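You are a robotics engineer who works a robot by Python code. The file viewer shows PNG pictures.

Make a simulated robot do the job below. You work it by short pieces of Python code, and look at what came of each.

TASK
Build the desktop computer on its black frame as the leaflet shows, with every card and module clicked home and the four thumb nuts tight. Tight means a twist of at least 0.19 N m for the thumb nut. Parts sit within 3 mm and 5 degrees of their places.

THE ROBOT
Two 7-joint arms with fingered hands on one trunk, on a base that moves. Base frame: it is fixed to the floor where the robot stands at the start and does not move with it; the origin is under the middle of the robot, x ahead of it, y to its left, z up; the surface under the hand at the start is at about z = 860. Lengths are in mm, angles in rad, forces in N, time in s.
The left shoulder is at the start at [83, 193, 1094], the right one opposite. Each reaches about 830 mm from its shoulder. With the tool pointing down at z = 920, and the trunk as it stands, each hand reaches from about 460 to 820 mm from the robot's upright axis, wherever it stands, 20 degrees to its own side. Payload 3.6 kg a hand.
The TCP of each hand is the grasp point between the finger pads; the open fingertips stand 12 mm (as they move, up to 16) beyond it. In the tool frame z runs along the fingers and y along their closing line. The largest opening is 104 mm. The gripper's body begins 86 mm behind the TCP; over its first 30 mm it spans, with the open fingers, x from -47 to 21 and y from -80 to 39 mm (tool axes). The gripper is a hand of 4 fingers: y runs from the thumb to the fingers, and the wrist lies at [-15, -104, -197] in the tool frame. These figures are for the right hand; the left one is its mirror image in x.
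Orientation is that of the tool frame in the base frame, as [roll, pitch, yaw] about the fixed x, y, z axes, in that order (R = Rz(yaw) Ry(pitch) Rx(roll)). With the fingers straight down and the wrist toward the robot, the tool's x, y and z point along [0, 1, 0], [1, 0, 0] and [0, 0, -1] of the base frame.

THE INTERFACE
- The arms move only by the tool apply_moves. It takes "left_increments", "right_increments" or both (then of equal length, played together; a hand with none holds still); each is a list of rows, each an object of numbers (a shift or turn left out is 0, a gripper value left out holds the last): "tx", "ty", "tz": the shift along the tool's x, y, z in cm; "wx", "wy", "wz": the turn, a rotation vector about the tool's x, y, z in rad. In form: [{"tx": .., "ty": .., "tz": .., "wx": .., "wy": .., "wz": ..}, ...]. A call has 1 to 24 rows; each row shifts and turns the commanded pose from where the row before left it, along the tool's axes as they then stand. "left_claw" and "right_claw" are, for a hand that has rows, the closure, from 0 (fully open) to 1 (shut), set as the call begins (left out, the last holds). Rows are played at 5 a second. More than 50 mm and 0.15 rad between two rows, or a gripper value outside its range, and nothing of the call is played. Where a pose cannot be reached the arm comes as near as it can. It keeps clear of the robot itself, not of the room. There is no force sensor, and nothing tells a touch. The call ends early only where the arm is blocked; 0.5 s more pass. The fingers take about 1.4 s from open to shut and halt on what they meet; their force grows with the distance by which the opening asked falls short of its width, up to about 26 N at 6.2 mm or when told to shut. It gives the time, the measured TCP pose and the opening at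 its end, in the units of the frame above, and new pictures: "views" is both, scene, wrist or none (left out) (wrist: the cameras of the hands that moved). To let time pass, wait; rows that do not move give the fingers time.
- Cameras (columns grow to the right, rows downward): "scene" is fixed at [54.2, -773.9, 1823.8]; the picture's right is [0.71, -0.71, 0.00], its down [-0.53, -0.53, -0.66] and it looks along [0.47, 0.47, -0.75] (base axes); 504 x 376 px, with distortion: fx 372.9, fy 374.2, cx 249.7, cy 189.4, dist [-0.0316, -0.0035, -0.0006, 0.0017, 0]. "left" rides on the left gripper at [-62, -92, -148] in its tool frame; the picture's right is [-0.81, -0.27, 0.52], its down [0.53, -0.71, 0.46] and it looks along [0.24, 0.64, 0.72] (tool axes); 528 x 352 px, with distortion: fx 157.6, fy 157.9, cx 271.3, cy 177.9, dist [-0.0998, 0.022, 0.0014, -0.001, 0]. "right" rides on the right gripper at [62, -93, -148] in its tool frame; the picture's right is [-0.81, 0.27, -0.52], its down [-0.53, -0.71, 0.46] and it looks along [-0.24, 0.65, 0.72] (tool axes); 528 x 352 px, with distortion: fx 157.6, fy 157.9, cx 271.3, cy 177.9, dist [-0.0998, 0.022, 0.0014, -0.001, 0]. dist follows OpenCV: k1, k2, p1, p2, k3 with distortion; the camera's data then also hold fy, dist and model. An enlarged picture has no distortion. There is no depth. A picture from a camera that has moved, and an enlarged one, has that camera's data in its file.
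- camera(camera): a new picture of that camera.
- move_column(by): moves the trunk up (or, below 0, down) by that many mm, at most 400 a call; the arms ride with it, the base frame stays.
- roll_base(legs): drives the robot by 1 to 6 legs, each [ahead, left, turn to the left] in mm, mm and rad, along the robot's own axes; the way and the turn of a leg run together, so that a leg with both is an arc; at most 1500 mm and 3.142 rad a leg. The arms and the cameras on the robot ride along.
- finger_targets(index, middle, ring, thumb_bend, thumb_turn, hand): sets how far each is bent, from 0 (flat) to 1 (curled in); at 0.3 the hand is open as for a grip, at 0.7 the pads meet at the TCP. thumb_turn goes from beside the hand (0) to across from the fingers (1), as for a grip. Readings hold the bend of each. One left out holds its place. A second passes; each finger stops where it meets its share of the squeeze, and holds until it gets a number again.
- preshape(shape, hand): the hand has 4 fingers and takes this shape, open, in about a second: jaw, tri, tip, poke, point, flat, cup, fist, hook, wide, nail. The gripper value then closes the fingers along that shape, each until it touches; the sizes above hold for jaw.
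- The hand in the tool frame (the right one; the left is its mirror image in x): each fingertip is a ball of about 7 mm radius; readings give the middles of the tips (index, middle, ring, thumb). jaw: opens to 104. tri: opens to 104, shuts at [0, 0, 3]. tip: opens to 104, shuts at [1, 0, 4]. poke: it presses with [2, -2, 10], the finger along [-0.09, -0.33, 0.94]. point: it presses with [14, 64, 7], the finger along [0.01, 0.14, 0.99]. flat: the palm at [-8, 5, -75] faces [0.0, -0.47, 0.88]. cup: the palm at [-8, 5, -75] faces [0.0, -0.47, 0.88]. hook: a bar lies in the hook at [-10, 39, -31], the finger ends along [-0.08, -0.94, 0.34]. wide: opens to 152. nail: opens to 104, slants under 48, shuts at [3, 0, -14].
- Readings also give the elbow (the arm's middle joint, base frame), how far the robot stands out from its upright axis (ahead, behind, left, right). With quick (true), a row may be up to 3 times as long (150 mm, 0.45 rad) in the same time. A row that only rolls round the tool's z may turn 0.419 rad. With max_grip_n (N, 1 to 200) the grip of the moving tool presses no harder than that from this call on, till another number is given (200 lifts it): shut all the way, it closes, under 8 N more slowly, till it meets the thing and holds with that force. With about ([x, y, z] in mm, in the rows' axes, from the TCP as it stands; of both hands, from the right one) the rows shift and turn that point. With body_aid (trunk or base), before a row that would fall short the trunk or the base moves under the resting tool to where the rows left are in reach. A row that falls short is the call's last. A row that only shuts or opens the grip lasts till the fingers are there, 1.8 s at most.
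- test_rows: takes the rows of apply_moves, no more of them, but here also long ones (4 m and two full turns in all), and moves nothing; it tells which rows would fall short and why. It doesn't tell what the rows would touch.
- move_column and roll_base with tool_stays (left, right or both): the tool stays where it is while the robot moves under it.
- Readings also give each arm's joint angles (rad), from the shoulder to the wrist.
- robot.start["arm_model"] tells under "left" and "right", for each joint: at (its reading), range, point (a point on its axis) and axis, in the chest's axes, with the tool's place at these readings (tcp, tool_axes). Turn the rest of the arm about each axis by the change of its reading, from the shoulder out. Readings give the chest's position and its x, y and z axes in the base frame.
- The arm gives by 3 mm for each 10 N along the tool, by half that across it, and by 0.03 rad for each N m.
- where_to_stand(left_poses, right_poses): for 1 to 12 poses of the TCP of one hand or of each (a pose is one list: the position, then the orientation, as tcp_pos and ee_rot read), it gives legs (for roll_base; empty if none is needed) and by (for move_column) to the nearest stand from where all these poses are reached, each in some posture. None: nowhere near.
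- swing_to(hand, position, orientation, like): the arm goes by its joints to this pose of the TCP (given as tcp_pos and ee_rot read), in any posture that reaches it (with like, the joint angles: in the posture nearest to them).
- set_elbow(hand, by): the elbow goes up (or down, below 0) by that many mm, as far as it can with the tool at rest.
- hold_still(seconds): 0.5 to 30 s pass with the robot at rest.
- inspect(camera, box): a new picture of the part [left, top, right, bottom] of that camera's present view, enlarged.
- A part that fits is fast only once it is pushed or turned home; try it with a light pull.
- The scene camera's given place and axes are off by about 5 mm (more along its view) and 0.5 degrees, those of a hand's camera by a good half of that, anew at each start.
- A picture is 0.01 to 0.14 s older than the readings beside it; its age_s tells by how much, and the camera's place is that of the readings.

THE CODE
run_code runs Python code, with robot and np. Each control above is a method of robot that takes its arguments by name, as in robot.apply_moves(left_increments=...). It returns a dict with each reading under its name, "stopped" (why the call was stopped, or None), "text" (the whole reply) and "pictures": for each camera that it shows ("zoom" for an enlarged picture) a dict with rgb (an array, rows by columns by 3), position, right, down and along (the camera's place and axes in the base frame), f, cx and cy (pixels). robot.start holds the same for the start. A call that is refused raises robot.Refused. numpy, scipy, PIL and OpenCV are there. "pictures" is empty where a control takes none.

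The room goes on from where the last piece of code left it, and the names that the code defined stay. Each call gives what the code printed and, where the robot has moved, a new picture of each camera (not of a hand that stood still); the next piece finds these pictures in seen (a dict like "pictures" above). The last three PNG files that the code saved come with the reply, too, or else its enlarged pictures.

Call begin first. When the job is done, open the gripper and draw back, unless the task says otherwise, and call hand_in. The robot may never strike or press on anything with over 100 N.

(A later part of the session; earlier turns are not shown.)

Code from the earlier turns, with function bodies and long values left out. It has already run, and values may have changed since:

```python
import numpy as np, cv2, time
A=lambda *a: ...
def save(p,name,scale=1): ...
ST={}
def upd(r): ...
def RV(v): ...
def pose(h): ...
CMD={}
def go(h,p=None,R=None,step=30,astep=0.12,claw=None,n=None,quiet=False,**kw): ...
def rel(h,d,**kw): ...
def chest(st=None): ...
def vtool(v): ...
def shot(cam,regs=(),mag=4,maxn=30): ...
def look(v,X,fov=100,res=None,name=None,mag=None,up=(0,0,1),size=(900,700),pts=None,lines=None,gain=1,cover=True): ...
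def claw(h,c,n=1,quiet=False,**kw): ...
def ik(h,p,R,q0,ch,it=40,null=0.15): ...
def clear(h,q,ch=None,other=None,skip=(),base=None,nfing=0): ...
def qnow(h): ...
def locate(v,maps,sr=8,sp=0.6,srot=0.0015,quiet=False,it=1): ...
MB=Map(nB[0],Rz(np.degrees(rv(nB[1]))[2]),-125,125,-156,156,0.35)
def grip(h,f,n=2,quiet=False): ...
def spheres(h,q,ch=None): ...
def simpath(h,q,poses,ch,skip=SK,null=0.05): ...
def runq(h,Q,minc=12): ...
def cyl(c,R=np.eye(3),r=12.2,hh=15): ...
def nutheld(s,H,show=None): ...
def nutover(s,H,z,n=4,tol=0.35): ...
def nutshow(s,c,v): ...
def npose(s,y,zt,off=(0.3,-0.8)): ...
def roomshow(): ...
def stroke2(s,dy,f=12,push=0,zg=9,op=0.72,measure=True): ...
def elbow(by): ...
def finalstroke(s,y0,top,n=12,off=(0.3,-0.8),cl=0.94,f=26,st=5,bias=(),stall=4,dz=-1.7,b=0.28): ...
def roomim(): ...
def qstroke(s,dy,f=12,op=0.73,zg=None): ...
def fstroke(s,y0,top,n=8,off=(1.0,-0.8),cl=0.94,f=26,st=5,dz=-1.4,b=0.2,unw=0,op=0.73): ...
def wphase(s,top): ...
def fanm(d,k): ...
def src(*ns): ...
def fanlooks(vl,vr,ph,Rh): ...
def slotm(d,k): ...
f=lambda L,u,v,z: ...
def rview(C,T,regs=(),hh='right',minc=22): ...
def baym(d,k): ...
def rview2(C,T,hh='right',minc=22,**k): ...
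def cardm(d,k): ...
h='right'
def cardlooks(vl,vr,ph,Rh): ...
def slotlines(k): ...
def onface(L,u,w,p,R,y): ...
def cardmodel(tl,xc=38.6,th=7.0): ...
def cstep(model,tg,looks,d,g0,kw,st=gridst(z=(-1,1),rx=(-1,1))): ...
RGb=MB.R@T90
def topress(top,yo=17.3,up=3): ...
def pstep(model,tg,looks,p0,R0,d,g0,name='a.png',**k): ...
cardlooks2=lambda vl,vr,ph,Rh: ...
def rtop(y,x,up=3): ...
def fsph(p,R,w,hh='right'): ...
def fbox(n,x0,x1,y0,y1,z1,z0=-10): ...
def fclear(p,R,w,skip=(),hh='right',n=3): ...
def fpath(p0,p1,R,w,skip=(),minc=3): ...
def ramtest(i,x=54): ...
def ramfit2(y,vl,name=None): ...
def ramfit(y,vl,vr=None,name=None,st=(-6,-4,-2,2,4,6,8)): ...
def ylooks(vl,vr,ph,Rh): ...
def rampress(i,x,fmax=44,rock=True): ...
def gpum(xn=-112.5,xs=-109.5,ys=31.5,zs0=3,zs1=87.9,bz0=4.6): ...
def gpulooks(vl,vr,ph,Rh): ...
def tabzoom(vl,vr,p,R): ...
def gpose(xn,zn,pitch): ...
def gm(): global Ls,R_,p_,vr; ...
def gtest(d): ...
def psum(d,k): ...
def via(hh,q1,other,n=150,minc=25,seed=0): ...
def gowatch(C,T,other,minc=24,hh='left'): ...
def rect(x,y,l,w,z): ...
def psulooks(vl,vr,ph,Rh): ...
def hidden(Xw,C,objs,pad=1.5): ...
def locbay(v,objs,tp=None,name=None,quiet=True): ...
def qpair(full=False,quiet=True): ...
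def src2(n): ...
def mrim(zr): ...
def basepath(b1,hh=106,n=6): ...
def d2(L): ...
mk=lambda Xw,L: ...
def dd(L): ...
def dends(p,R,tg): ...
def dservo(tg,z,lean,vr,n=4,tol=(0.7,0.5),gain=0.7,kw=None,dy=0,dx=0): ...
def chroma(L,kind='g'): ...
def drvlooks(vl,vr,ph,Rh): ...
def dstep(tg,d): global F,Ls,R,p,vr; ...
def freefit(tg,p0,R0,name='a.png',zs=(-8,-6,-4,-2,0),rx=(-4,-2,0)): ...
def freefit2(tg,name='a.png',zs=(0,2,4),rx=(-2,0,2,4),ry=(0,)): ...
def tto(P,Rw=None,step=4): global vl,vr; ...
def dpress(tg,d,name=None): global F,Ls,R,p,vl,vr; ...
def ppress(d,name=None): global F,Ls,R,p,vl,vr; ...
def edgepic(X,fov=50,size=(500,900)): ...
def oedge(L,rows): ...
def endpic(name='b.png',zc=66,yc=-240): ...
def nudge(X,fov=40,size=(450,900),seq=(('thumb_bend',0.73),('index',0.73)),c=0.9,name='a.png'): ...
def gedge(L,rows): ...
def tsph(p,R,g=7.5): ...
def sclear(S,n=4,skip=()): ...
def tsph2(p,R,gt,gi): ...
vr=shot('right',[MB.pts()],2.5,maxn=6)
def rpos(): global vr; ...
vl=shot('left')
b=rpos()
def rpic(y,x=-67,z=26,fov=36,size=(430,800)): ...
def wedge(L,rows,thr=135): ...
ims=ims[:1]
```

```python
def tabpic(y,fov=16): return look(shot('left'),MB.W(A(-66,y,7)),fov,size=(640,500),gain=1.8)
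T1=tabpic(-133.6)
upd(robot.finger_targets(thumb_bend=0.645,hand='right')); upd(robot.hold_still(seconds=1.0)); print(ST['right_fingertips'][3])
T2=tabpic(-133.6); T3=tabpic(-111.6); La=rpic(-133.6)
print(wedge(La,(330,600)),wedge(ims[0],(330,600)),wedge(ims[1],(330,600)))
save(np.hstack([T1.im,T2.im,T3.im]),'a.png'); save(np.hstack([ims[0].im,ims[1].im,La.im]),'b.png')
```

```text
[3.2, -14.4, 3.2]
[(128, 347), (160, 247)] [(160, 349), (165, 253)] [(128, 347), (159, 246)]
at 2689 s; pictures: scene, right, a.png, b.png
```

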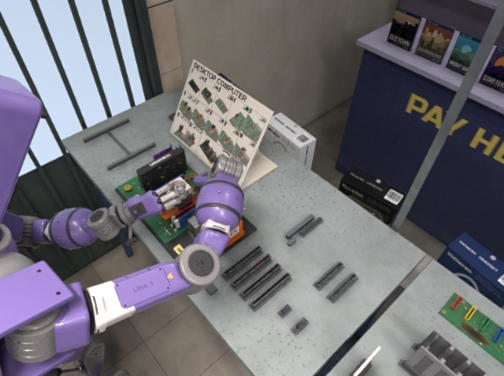

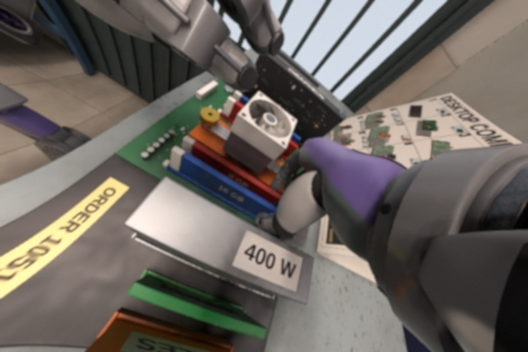

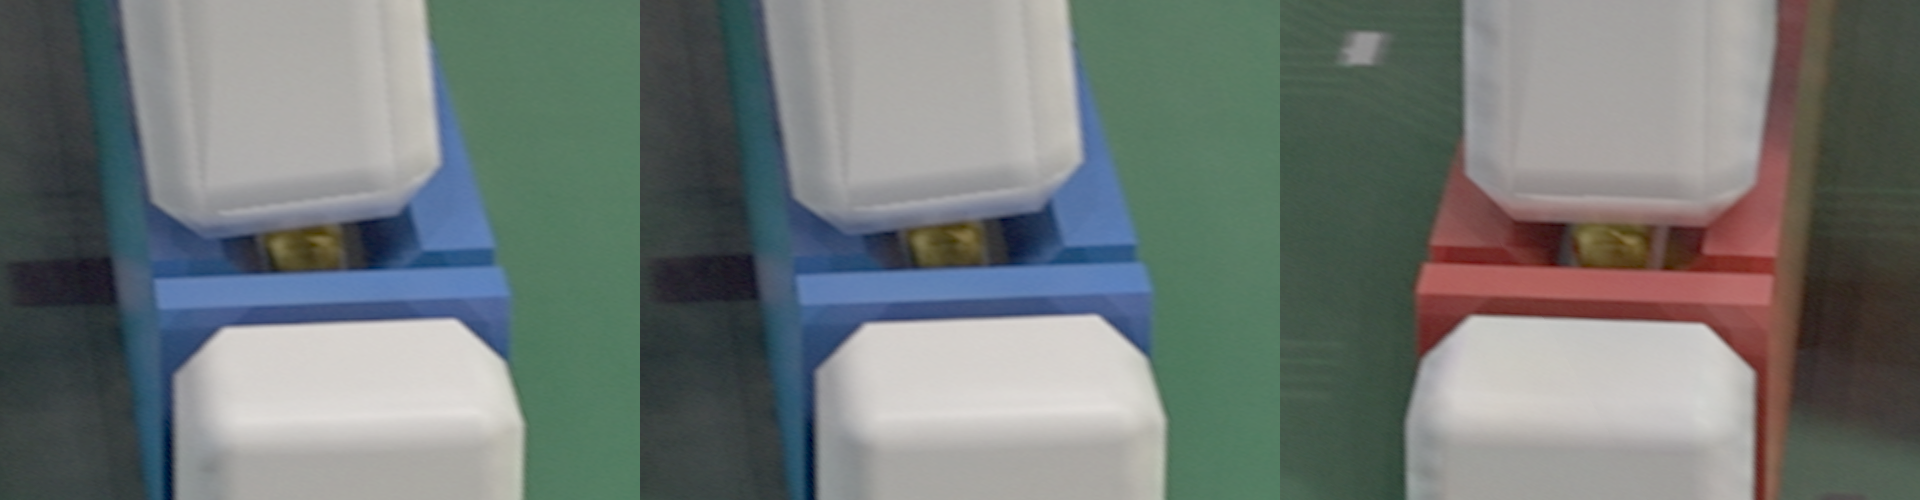

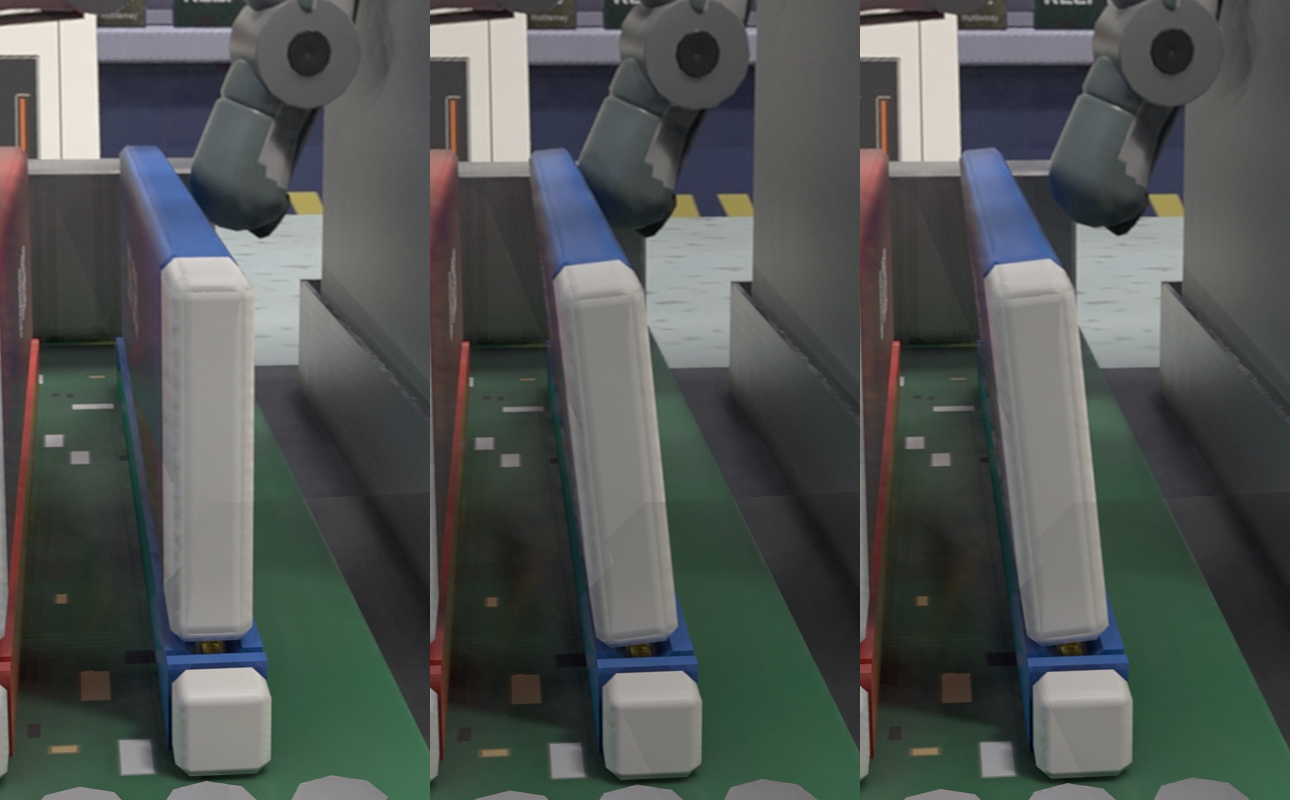

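```python
rel(h,MB.R@A(0,0,8),step=4,quiet=True); rel(h,MB.R@A(0,0,14),step=7,quiet=True)
claw(h,0.9,n=4,max_grip_n=3); upd(robot.hold_still(seconds=1.5)); print(ST['right_fingertips'],ST['right_width'])
R4=RV(MB.R@A(np.radians(3),0,0))@RGb
ft=A(ST['right_fingertips']); gi=ft[0,1]-7; gt=-ft[3,1]-7
for z in (60,48,42): print(z,sclear(tsph2(MB.W(A(54,-134,z)),R4,gt,gi),5))
```

```text
right claw 0.9 w 15.7 [[1.1, 10.6, 3.6], [-8.4, -3.4, -53.2], [-24.9, -6.0, -60.9], [0.0, -10.9, 1.7]] [0.68, 0.97, 0.99, 0.65, 1.0] 
[[1.1, 10.6, 3.6], [-8.4, -3.4, -53.2], [-24.9, -6.0, -60.9], [0.0, -10.9, 1.7]] 15.7
60 [(7.9, 'psu'), (9.3, 'ram3'), (10.2, 'ram2'), (23.9, 'fan'), (45.0, 'io')]
48 [(0.3, 'ram3'), (1.4, 'ram2'), (5.7, 'psu'), (23.6, 'fan'), (40.7, 'io')]
42 [(-0.6, 'ram3'), (-0.3, 'ram2'), (3.1, 'psu'), (23.6, 'fan'), (39.6, 'io')]
at 2698 s; pictures: scene, right
```

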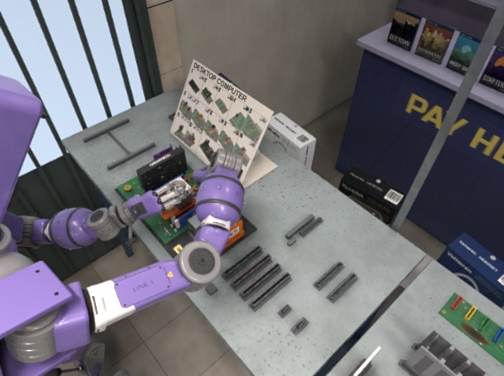

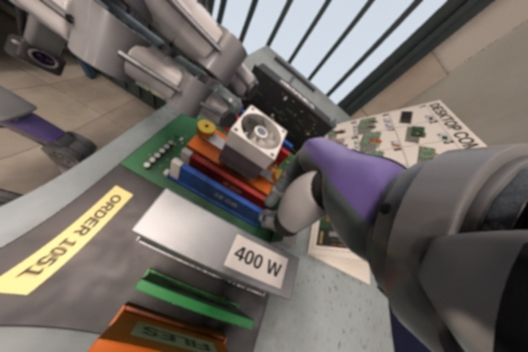

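```python
def fpic(yc=-125,xc=54,zc=45,fov=64,size=(900,700)): return look(shot('left'),MB.W(A(xc,yc,zc)),fov,size=size,gain=1.5)
def goe(P,Rw=None,step=4):
    b=MB.R.T@(pose(h)[0]-MB.p); go(h,CMD[h][0]+MB.R@(A(*P)-b),Rw,step=step,astep=0.03,quiet=True); print('enc',(MB.R.T@(pose(h)[0]-MB.p)).round(1))
goe((54,-132.2,57),R4); goe((54,-132.2,52.5))
b=rpos(); save(fpic().im,'a.png')
```

```text
enc [  56.1 -133.4   56.7]
enc [  53.3 -129.5   53.1]
tcp [  53.4 -131.2   53.4] enc [  53.3 -129.5   53.1]
at 2700 s; pictures: scene, right, a.png
```

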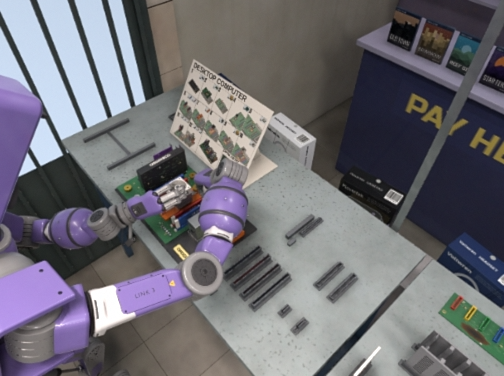

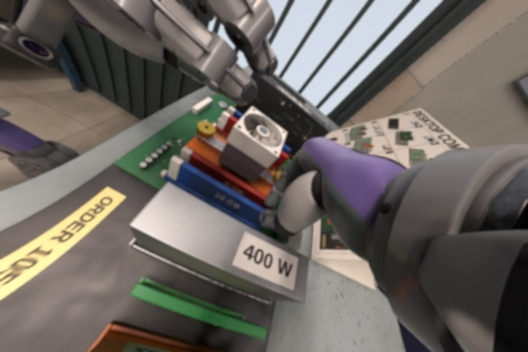

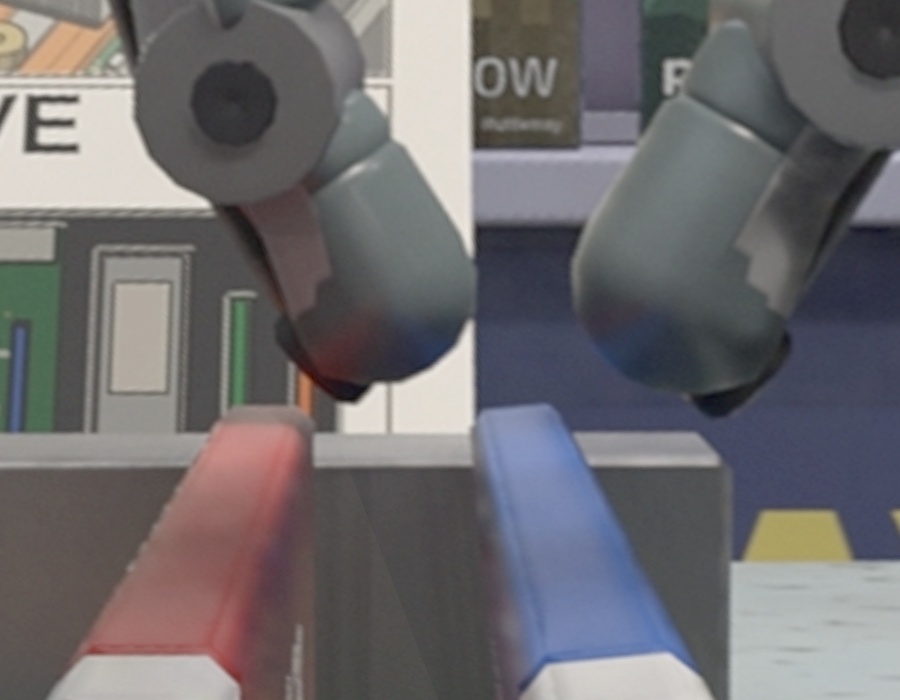

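```python
ims=[]
for d in ((0,-1.4,-3.2),(0,-1.2,-3.0)):
    rel(h,MB.R@A(*d),n=1,quiet=True); print('enc',(MB.R.T@(pose(h)[0]-MB.p)).round(1)); ims.append(fpic(zc=40).im)
save(np.hstack(ims),'a.png')
```

```text
enc [  52.5 -132.5   49.1]
enc [  52.1 -133.5   46.1]
at 2701 s; pictures: scene, right, a.png
```

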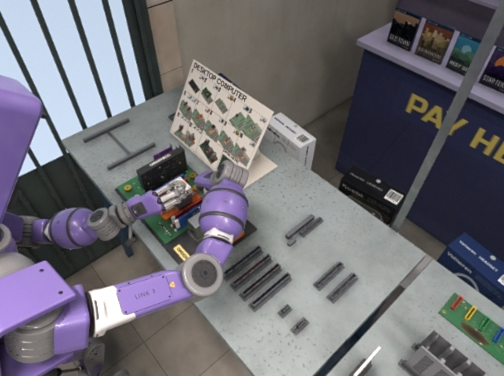

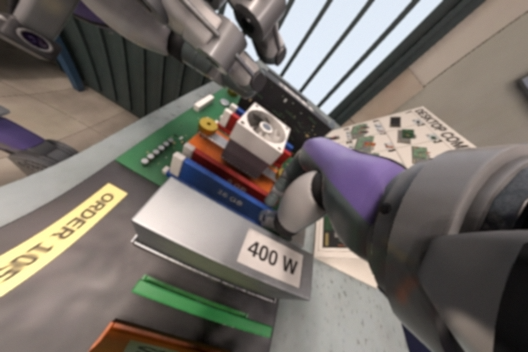

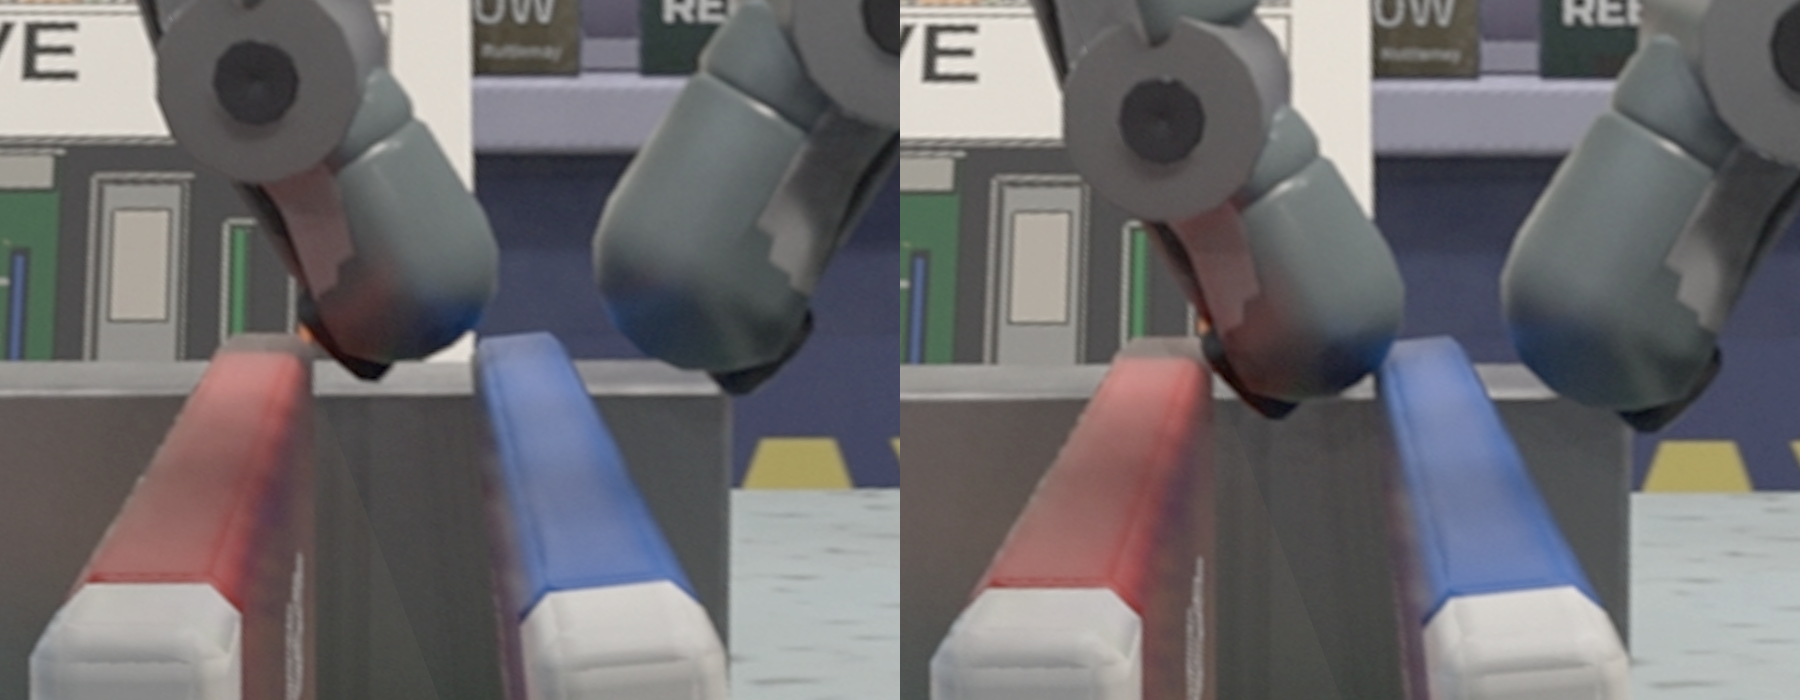

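```python
ims=[]
for d in ((0.5,-1.6,-0.6),(0,-0.2,-2.0)):
    rel(h,MB.R@A(*d),n=1,quiet=True); print('enc',(MB.R.T@(pose(h)[0]-MB.p)).round(1)); ims.append(fpic(zc=38).im)
save(np.hstack(ims),'a.png'); print(wedge(rpic(-133.6),(330,600)))
```

```text
enc [  53.  -135.7   45.5]
enc [  53.7 -135.8   43.9]
[(160, 348), (166, 255)]
at 2702 s; pictures: scene, right, a.png
```

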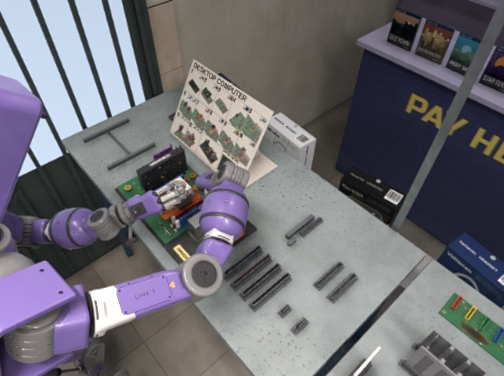

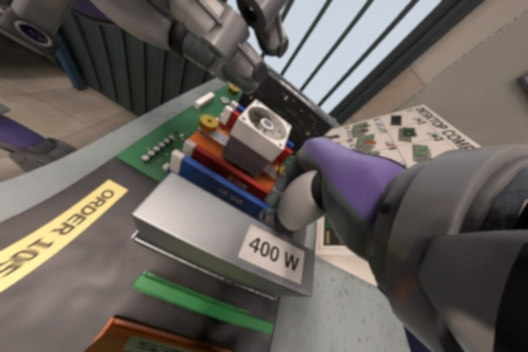

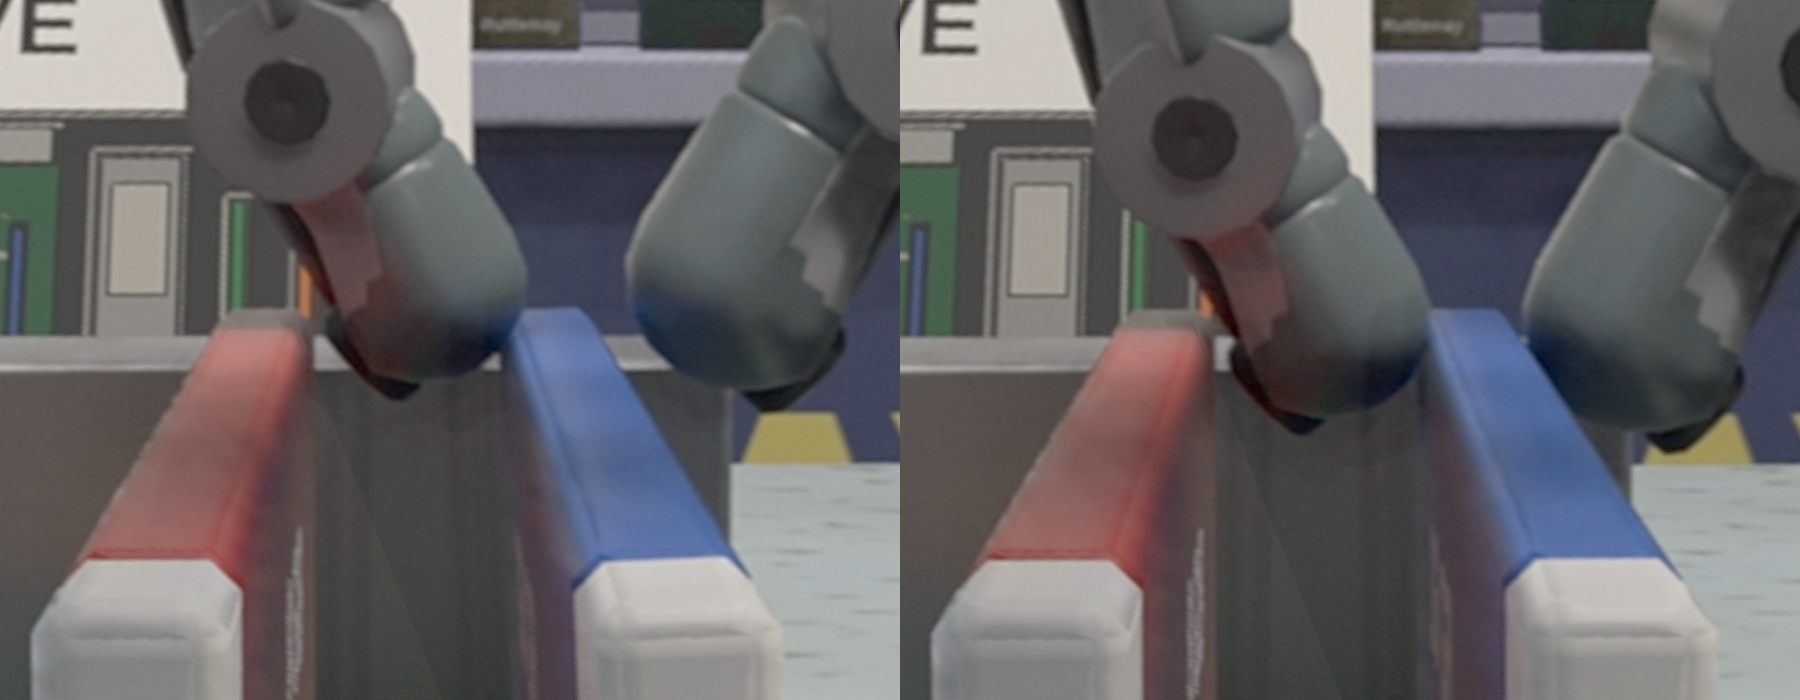

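```python
rel(h,MB.R@A(0,0,-3.0),n=1,quiet=True); print('enc',(MB.R.T@(pose(h)[0]-MB.p)).round(1)); I0=fpic(zc=38)
grip(h,2.5,n=6); upd(robot.hold_still(seconds=1.0)); print(ST['right_fingertips'],ST['right_width']); I1=fpic(zc=38)
print(wedge(rpic(-133.6),(330,600)))
save(np.hstack([I0.im,I1.im]),'a.png')
```

```text
enc [  53.8 -134.3   43.1]
right claw 1.0 w 0.2 [[1.1, 9.5, 5.0], [-8.1, -4.1, -51.2], [-25.3, -5.7, -59.0], [-0.2, -9.1, 3.8]] [0.66, 0.96, 0.98, 0.7, 1.0] 
[[1.1, 9.5, 5.0], [-8.1, -4.1, -51.2], [-25.3, -5.7, -59.0], [-0.2, -9.1, 3.8]] 0.2
[(173, 348), (169, 259)]
at 2706 s; pictures: scene, right, a.png
```

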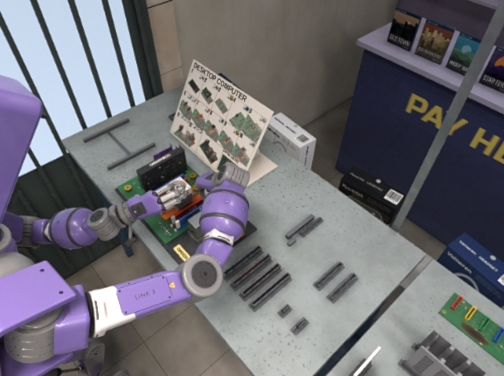

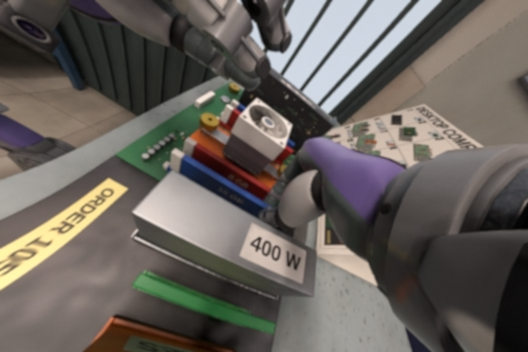

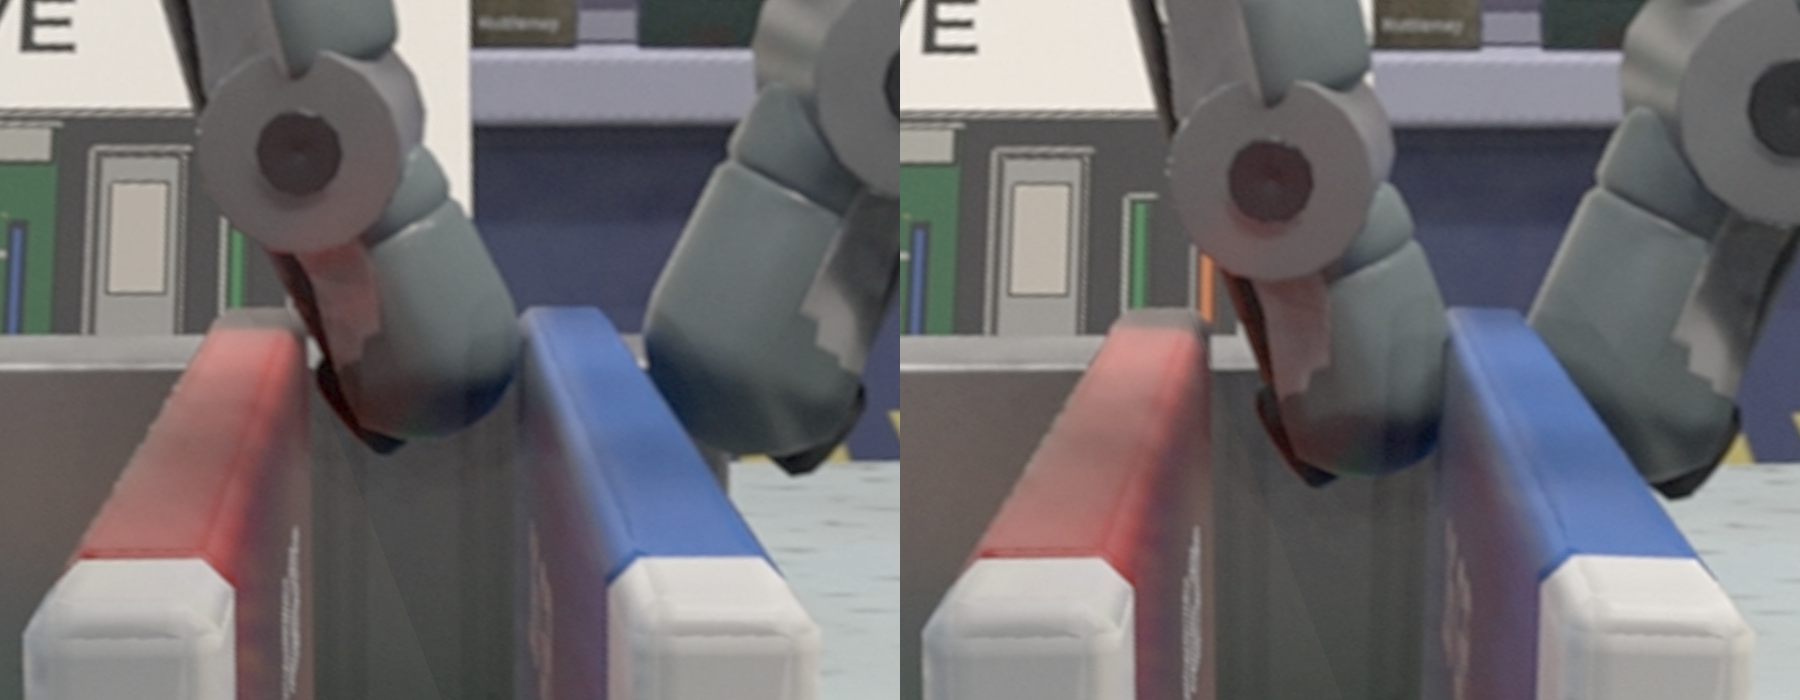

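```python
def toprow(L,c0,c1,r0,r1,ch=(2,0)):
    a=L.im.astype(float); s=a[r0:r1,c0:c1].mean(1); g=np.abs(np.diff(cv2.GaussianBlur(s,(1,0),0,sigmaY=1.5) if False else s,axis=0)).sum(1); g=np.convolve(g,np.ones(5),'same'); return r0+int(g.argmax())
ims=[I1.im]; print('enc',(MB.R.T@(pose(h)[0]-MB.p)).round(1),'give',(pose(h)[0]-CMD[h][0]).round(1))
for i in range(3):
    rel(h,MB.R@A(0,0.4 if i==0 else 0,1.5),n=1,quiet=True); L=fpic(zc=38); ims.append(L.im)
    print('enc',(MB.R.T@(pose(h)[0]-MB.p)).round(1),'give',(pose(h)[0]-CMD[h][0]).round(1),toprow(I1,565,600,270,335),toprow(L,565,600,270,335),A(ST['right_fingertips'])[[0,3]].tolist())
    if toprow(I1,565,600,270,335)-toprow(L,565,600,270,335)>8: break
save(np.hstack([im[:,380:880] for im in ims]),'a.png')
```

```text
enc [  54.2 -135.3   41.4] give [ 0.8 -0.6 -0.8]
enc [  53.7 -136.3   41.7] give [ 0.2 -1.9 -2. ] 307 300 [[1.8, 9.3, 4.6], [0.0, -9.0, 4.3]]
enc [  54.6 -136.2   43.8] give [ 1.1 -1.9 -1.4] 307 300 [[1.8, 9.3, 4.6], [0.0, -9.0, 4.3]]
enc [  54.6 -134.4   45.5] give [ 1.2 -0.1 -1.2] 307 300 [[1.8, 9.3, 4.6], [-0.4, -8.8, 3.0]]
at 2708 s; pictures: scene, right, a.png
```

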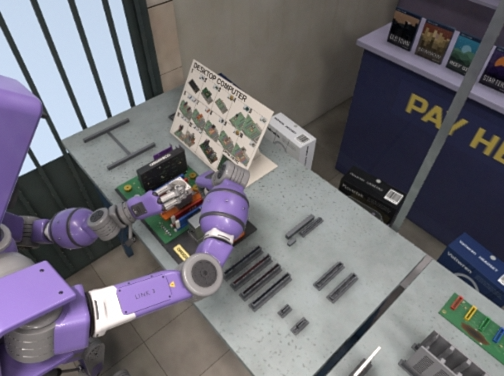

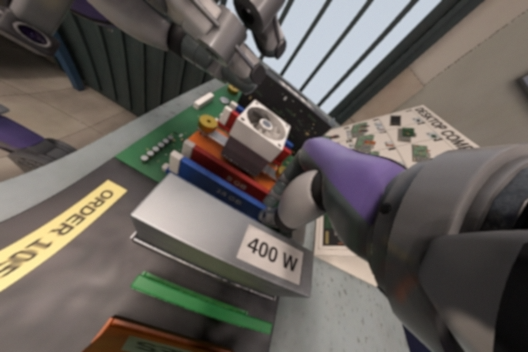

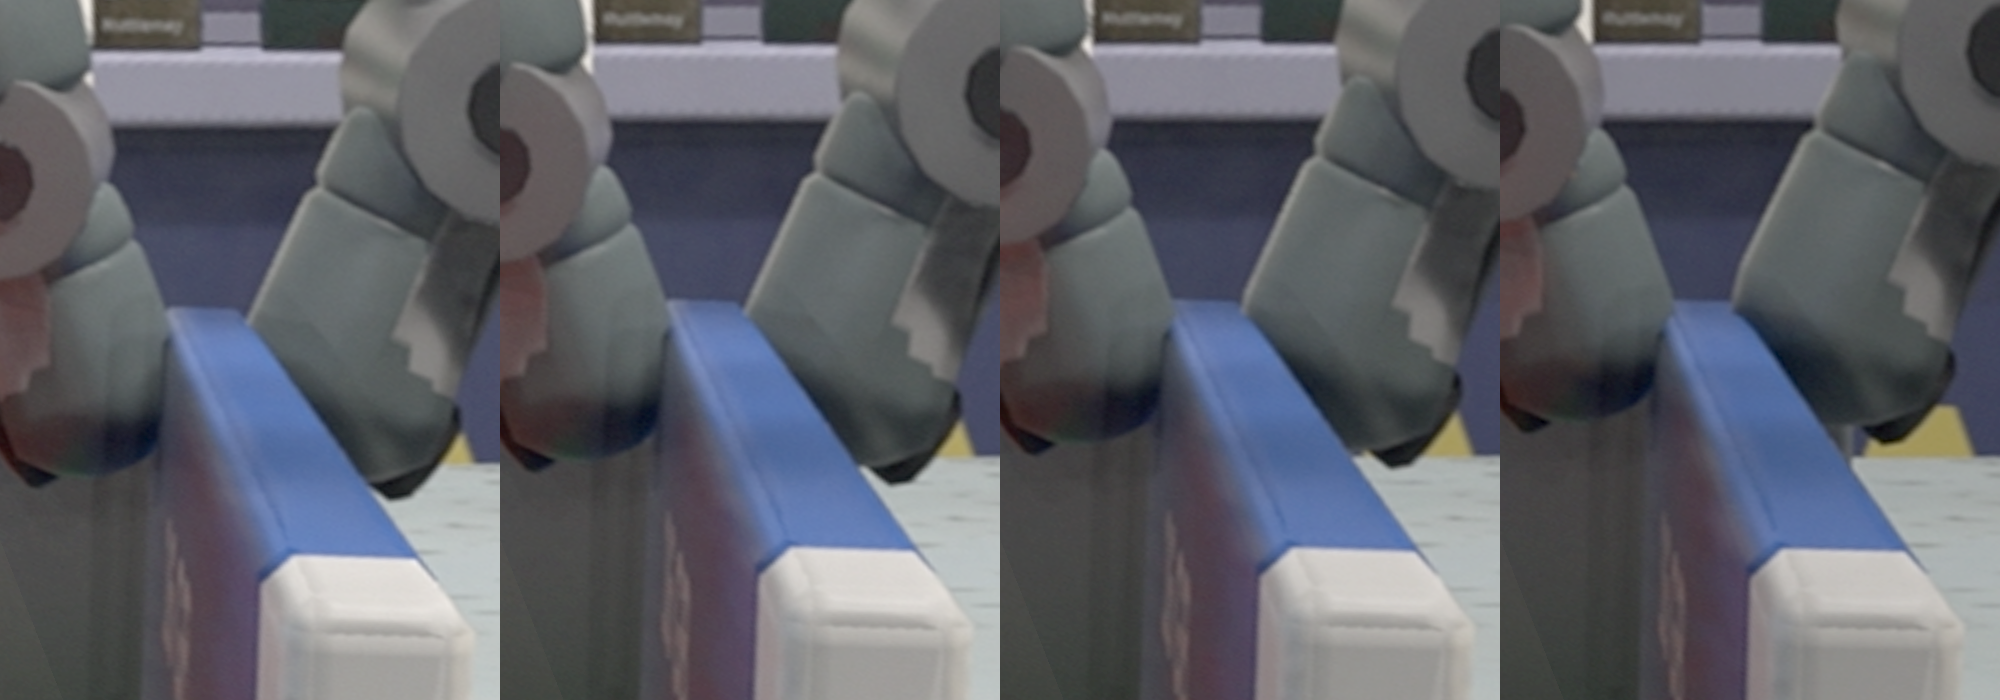

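```python
def lean(y,L=None):
    L=L or rpic(y); e=wedge(L,(330,600)); return round(float(np.degrees(((e[0][0]-e[1][0])+5)/12/24.7)),2),e
print(lean(-133.6))
rel(h,MB.R@A(0,0.9,0.8),n=1,quiet=True); print(lean(-133.6),(MB.R.T@(pose(h)[0]-MB.p)).round(1))
rel(h,MB.R@A(0,0,3),n=1,quiet=True); print(lean(-133.6),(MB.R.T@(pose(h)[0]-MB.p)).round(1))
rel(h,MB.R@A(0,0,10),n=2,quiet=True); print(lean(-133.6),(MB.R.T@(pose(h)[0]-MB.p)).round(1))
save(look(shot('left'),MB.W(A(-67,-122.6,30)),70,size=(900,900),gain=1.3).im,'a.png')
```

```text
(1.16, [(170, 355), (169, 258)])
(0.58, [(164, 350), (166, 255)]) [  54.2 -134.8   46.8]
(0.39, [(163, 348), (166, 255)]) [  54.7 -134.8   50. ]
(0.58, [(165, 348), (167, 256)]) [  53.7 -135.3   59.8]
at 2710 s; pictures: scene, right, a.png
```

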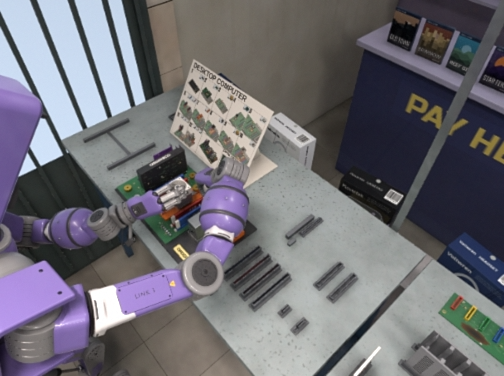

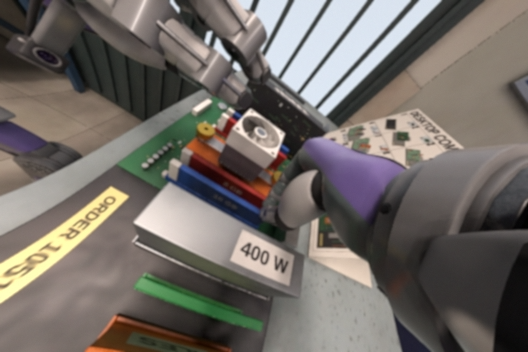

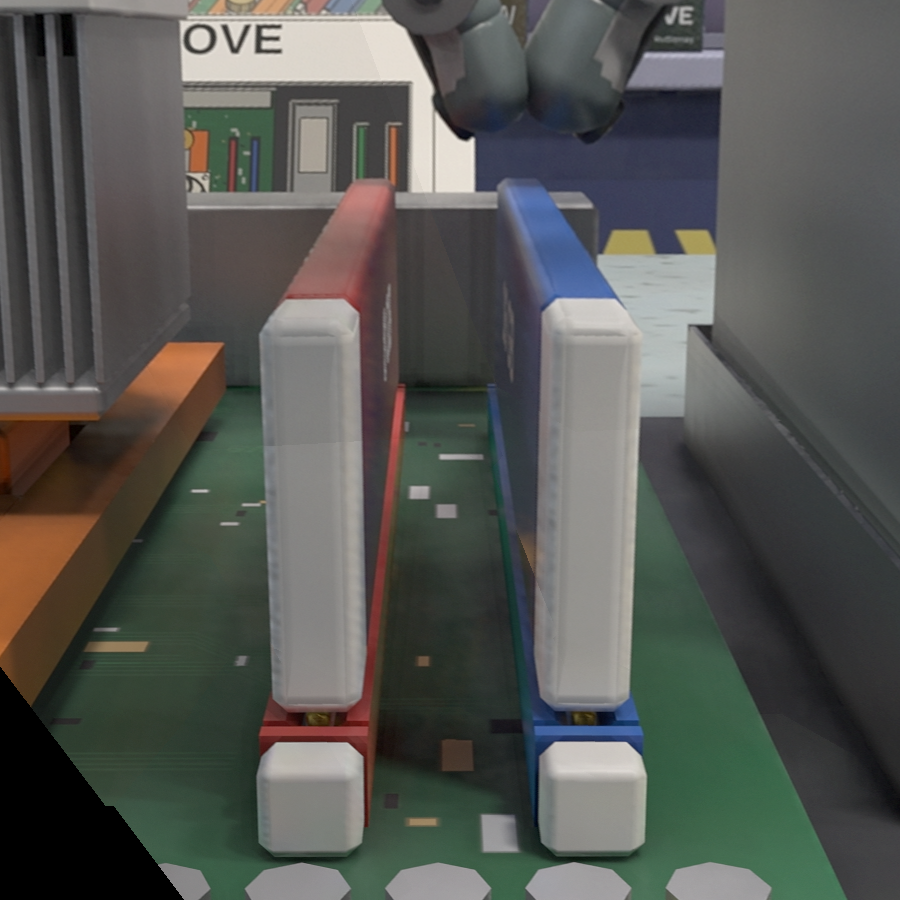

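```python
claw(h,0.885,n=4,max_grip_n=3); upd(robot.hold_still(seconds=1.0)); print(ST['right_fingertips'])
ft=A(ST['right_fingertips']); gi=ft[0,1]-7; gt=-ft[3,1]-7
oL=[spheres('left',qnow('left'))]
P=MB.W(A(33,-135,42)); q=ik('right',P,R4,qnow('right'),chest())[0]; print(clear('right',q,chest(),oL,skip=('low','psuin','ramR','cool2')),sclear(tsph2(P,R4,gt,gi),5))
rel(h,MB.R@A(-20,0,-5),step=8,quiet=True); print('enc',(MB.R.T@(pose(h)[0]-MB.p)).round(1))
save(fpic(xc=33,zc=42).im,'a.png')
```

```text
right claw 0.885 w 11.8 [[-0.1, 12.2, 3.9], [-9.4, -4.2, -47.0], [-25.1, -7.1, -54.8], [-0.1, -14.1, 2.4]] [0.64, 0.93, 0.95, 0.65, 1.0] 
[[-0.1, 12.2, 3.9], [-9.4, -4.2, -47.0], [-25.1, -7.1, -54.8], [-0.1, -14.1, 2.4]]
(np.float64(25.81271292782074), 'other') [(-0.7, 'ram2'), (-0.0, 'ram3'), (0.6, 'psu'), (7.5, 'fan'), (44.2, 'n1')]
enc [  32.1 -133.7   55.3]
at 2714 s; pictures: scene, right, a.png
```

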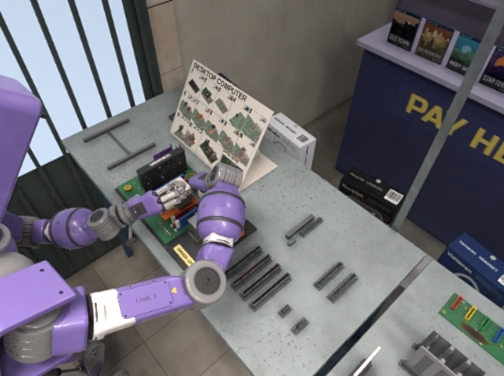

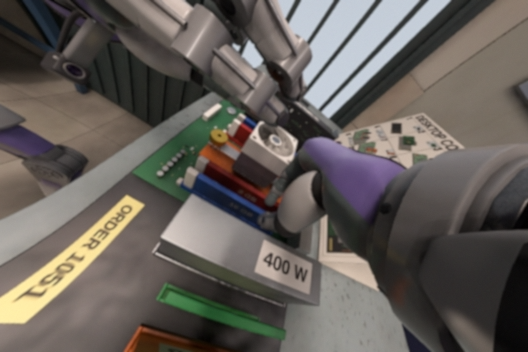

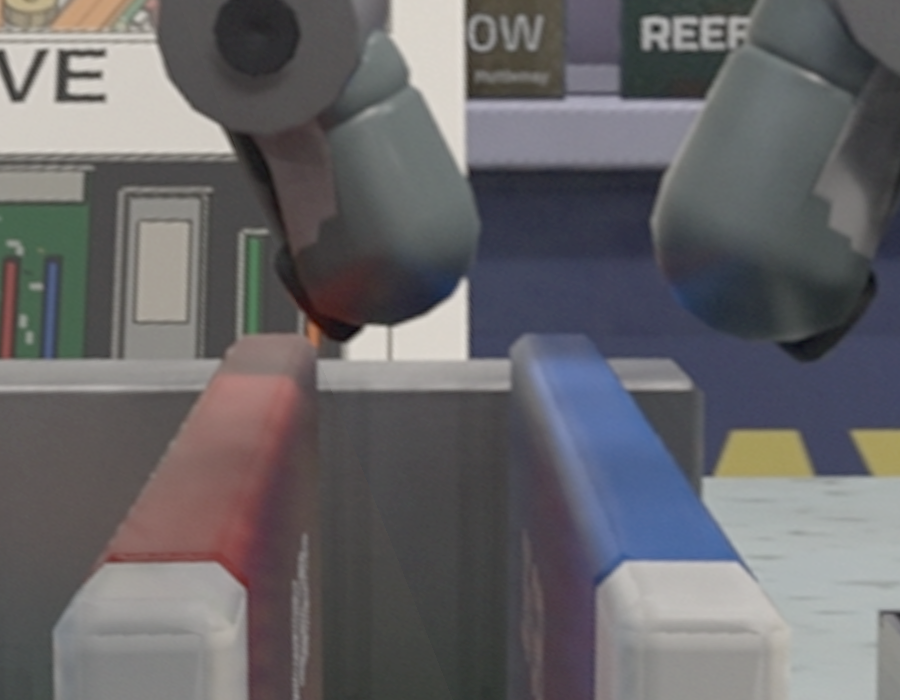

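```python
go(h,CMD[h][0]+MB.R@A(0,-2.6,-3),RGb,step=3,astep=0.03,quiet=True); print('enc',(MB.R.T@(pose(h)[0]-MB.p)).round(1))
save(fpic(xc=33,zc=42).im,'a.png')
```

```text
enc [  33.2 -137.3   52.8]
at 2714 s; pictures: scene, a.png
```

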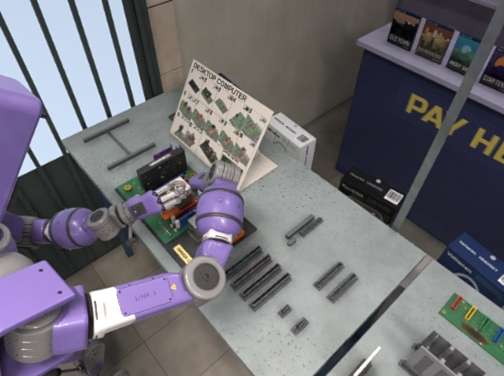

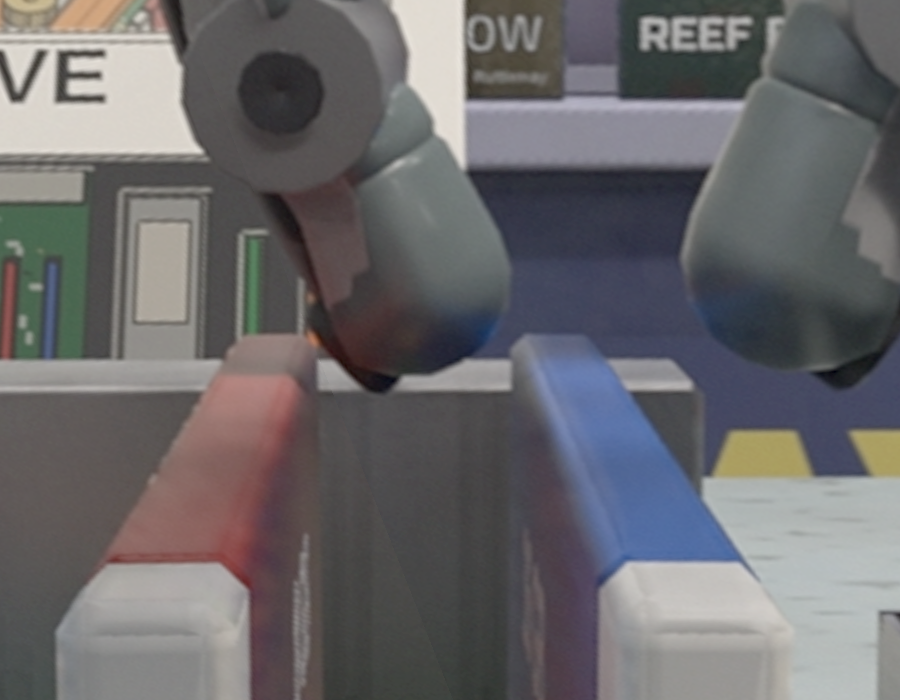

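```python
rel(h,MB.R@A(0,-0.8,-5),n=2,quiet=True); print('enc',(MB.R.T@(pose(h)[0]-MB.p)).round(1)); Ia=fpic(xc=33,zc=38)
rel(h,MB.R@A(0,-0.3,-5),n=2,quiet=True); print('enc',(MB.R.T@(pose(h)[0]-MB.p)).round(1)); Ib=fpic(xc=33,zc=38)
print(lean(-133.6),lean(-111.6))
save(np.hstack([Ia.im,Ib.im]),'a.png')
```

```text
enc [  34.  -135.6   45.3]
enc [  33.5 -136.7   43.5]
(0.39, [(166, 348), (169, 258)]) (0.0, [(171, 266), (176, 265)])
at 2716 s; pictures: scene, right, a.png
```

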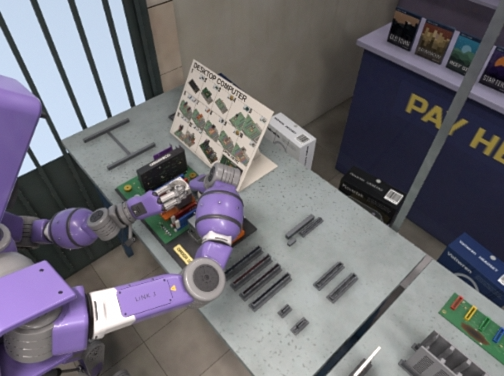

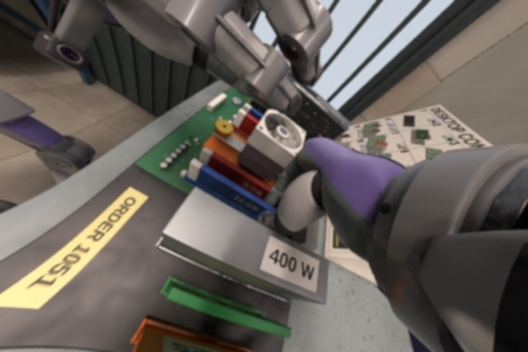

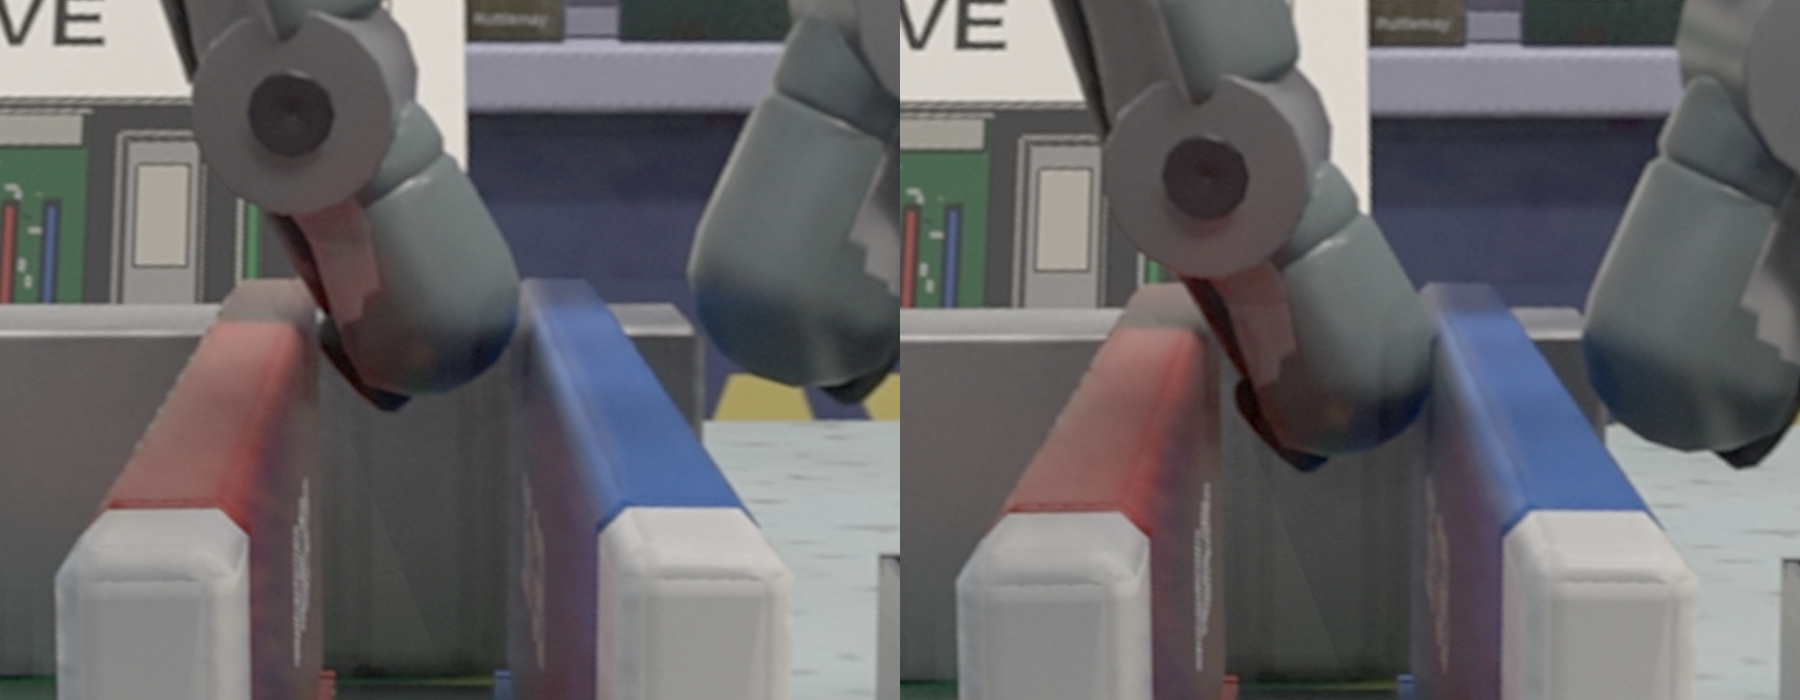

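```python
upd(robot.finger_targets(thumb_bend=0.76,hand='right')); upd(robot.hold_still(seconds=1.5)); print(ST['right_fingertips'],ST['right_bend'],lean(-133.6))
def bothpic(y): return look(shot('left'),MB.W(A(-20,y+6,30)),44,size=(480,900),gain=1.4)
ims=[bothpic(-133.6).im]
for i in range(3):
    rel(h,MB.R@A(0,0,1.2),n=1,quiet=True); ims.append(bothpic(-133.6).im)
    print('enc',(MB.R.T@(pose(h)[0]-MB.p)).round(1),A(ST['right_fingertips'])[[0,3]].tolist())
save(np.hstack(ims),'a.png')
```

```text
[[0.9, 12.5, 3.7], [-9.4, -4.2, -47.0], [-25.1, -7.1, -54.8], [0.2, -7.7, 3.1]] [0.65, 0.93, 0.95, 0.69, 1.0] (1.16, [(170, 350), (169, 258)])
enc [  33.7 -137.9   42.2] [[0.9, 12.5, 3.7], [0.2, -7.7, 3.1]]
enc [  34.6 -137.4   44.6] [[0.6, 13.8, 4.4], [0.2, -7.7, 3.1]]
enc [  33.9 -138.3   44.4] [[0.6, 13.8, 4.4], [0.2, -7.7, 3.1]]
at 2720 s; pictures: scene, a.png
```

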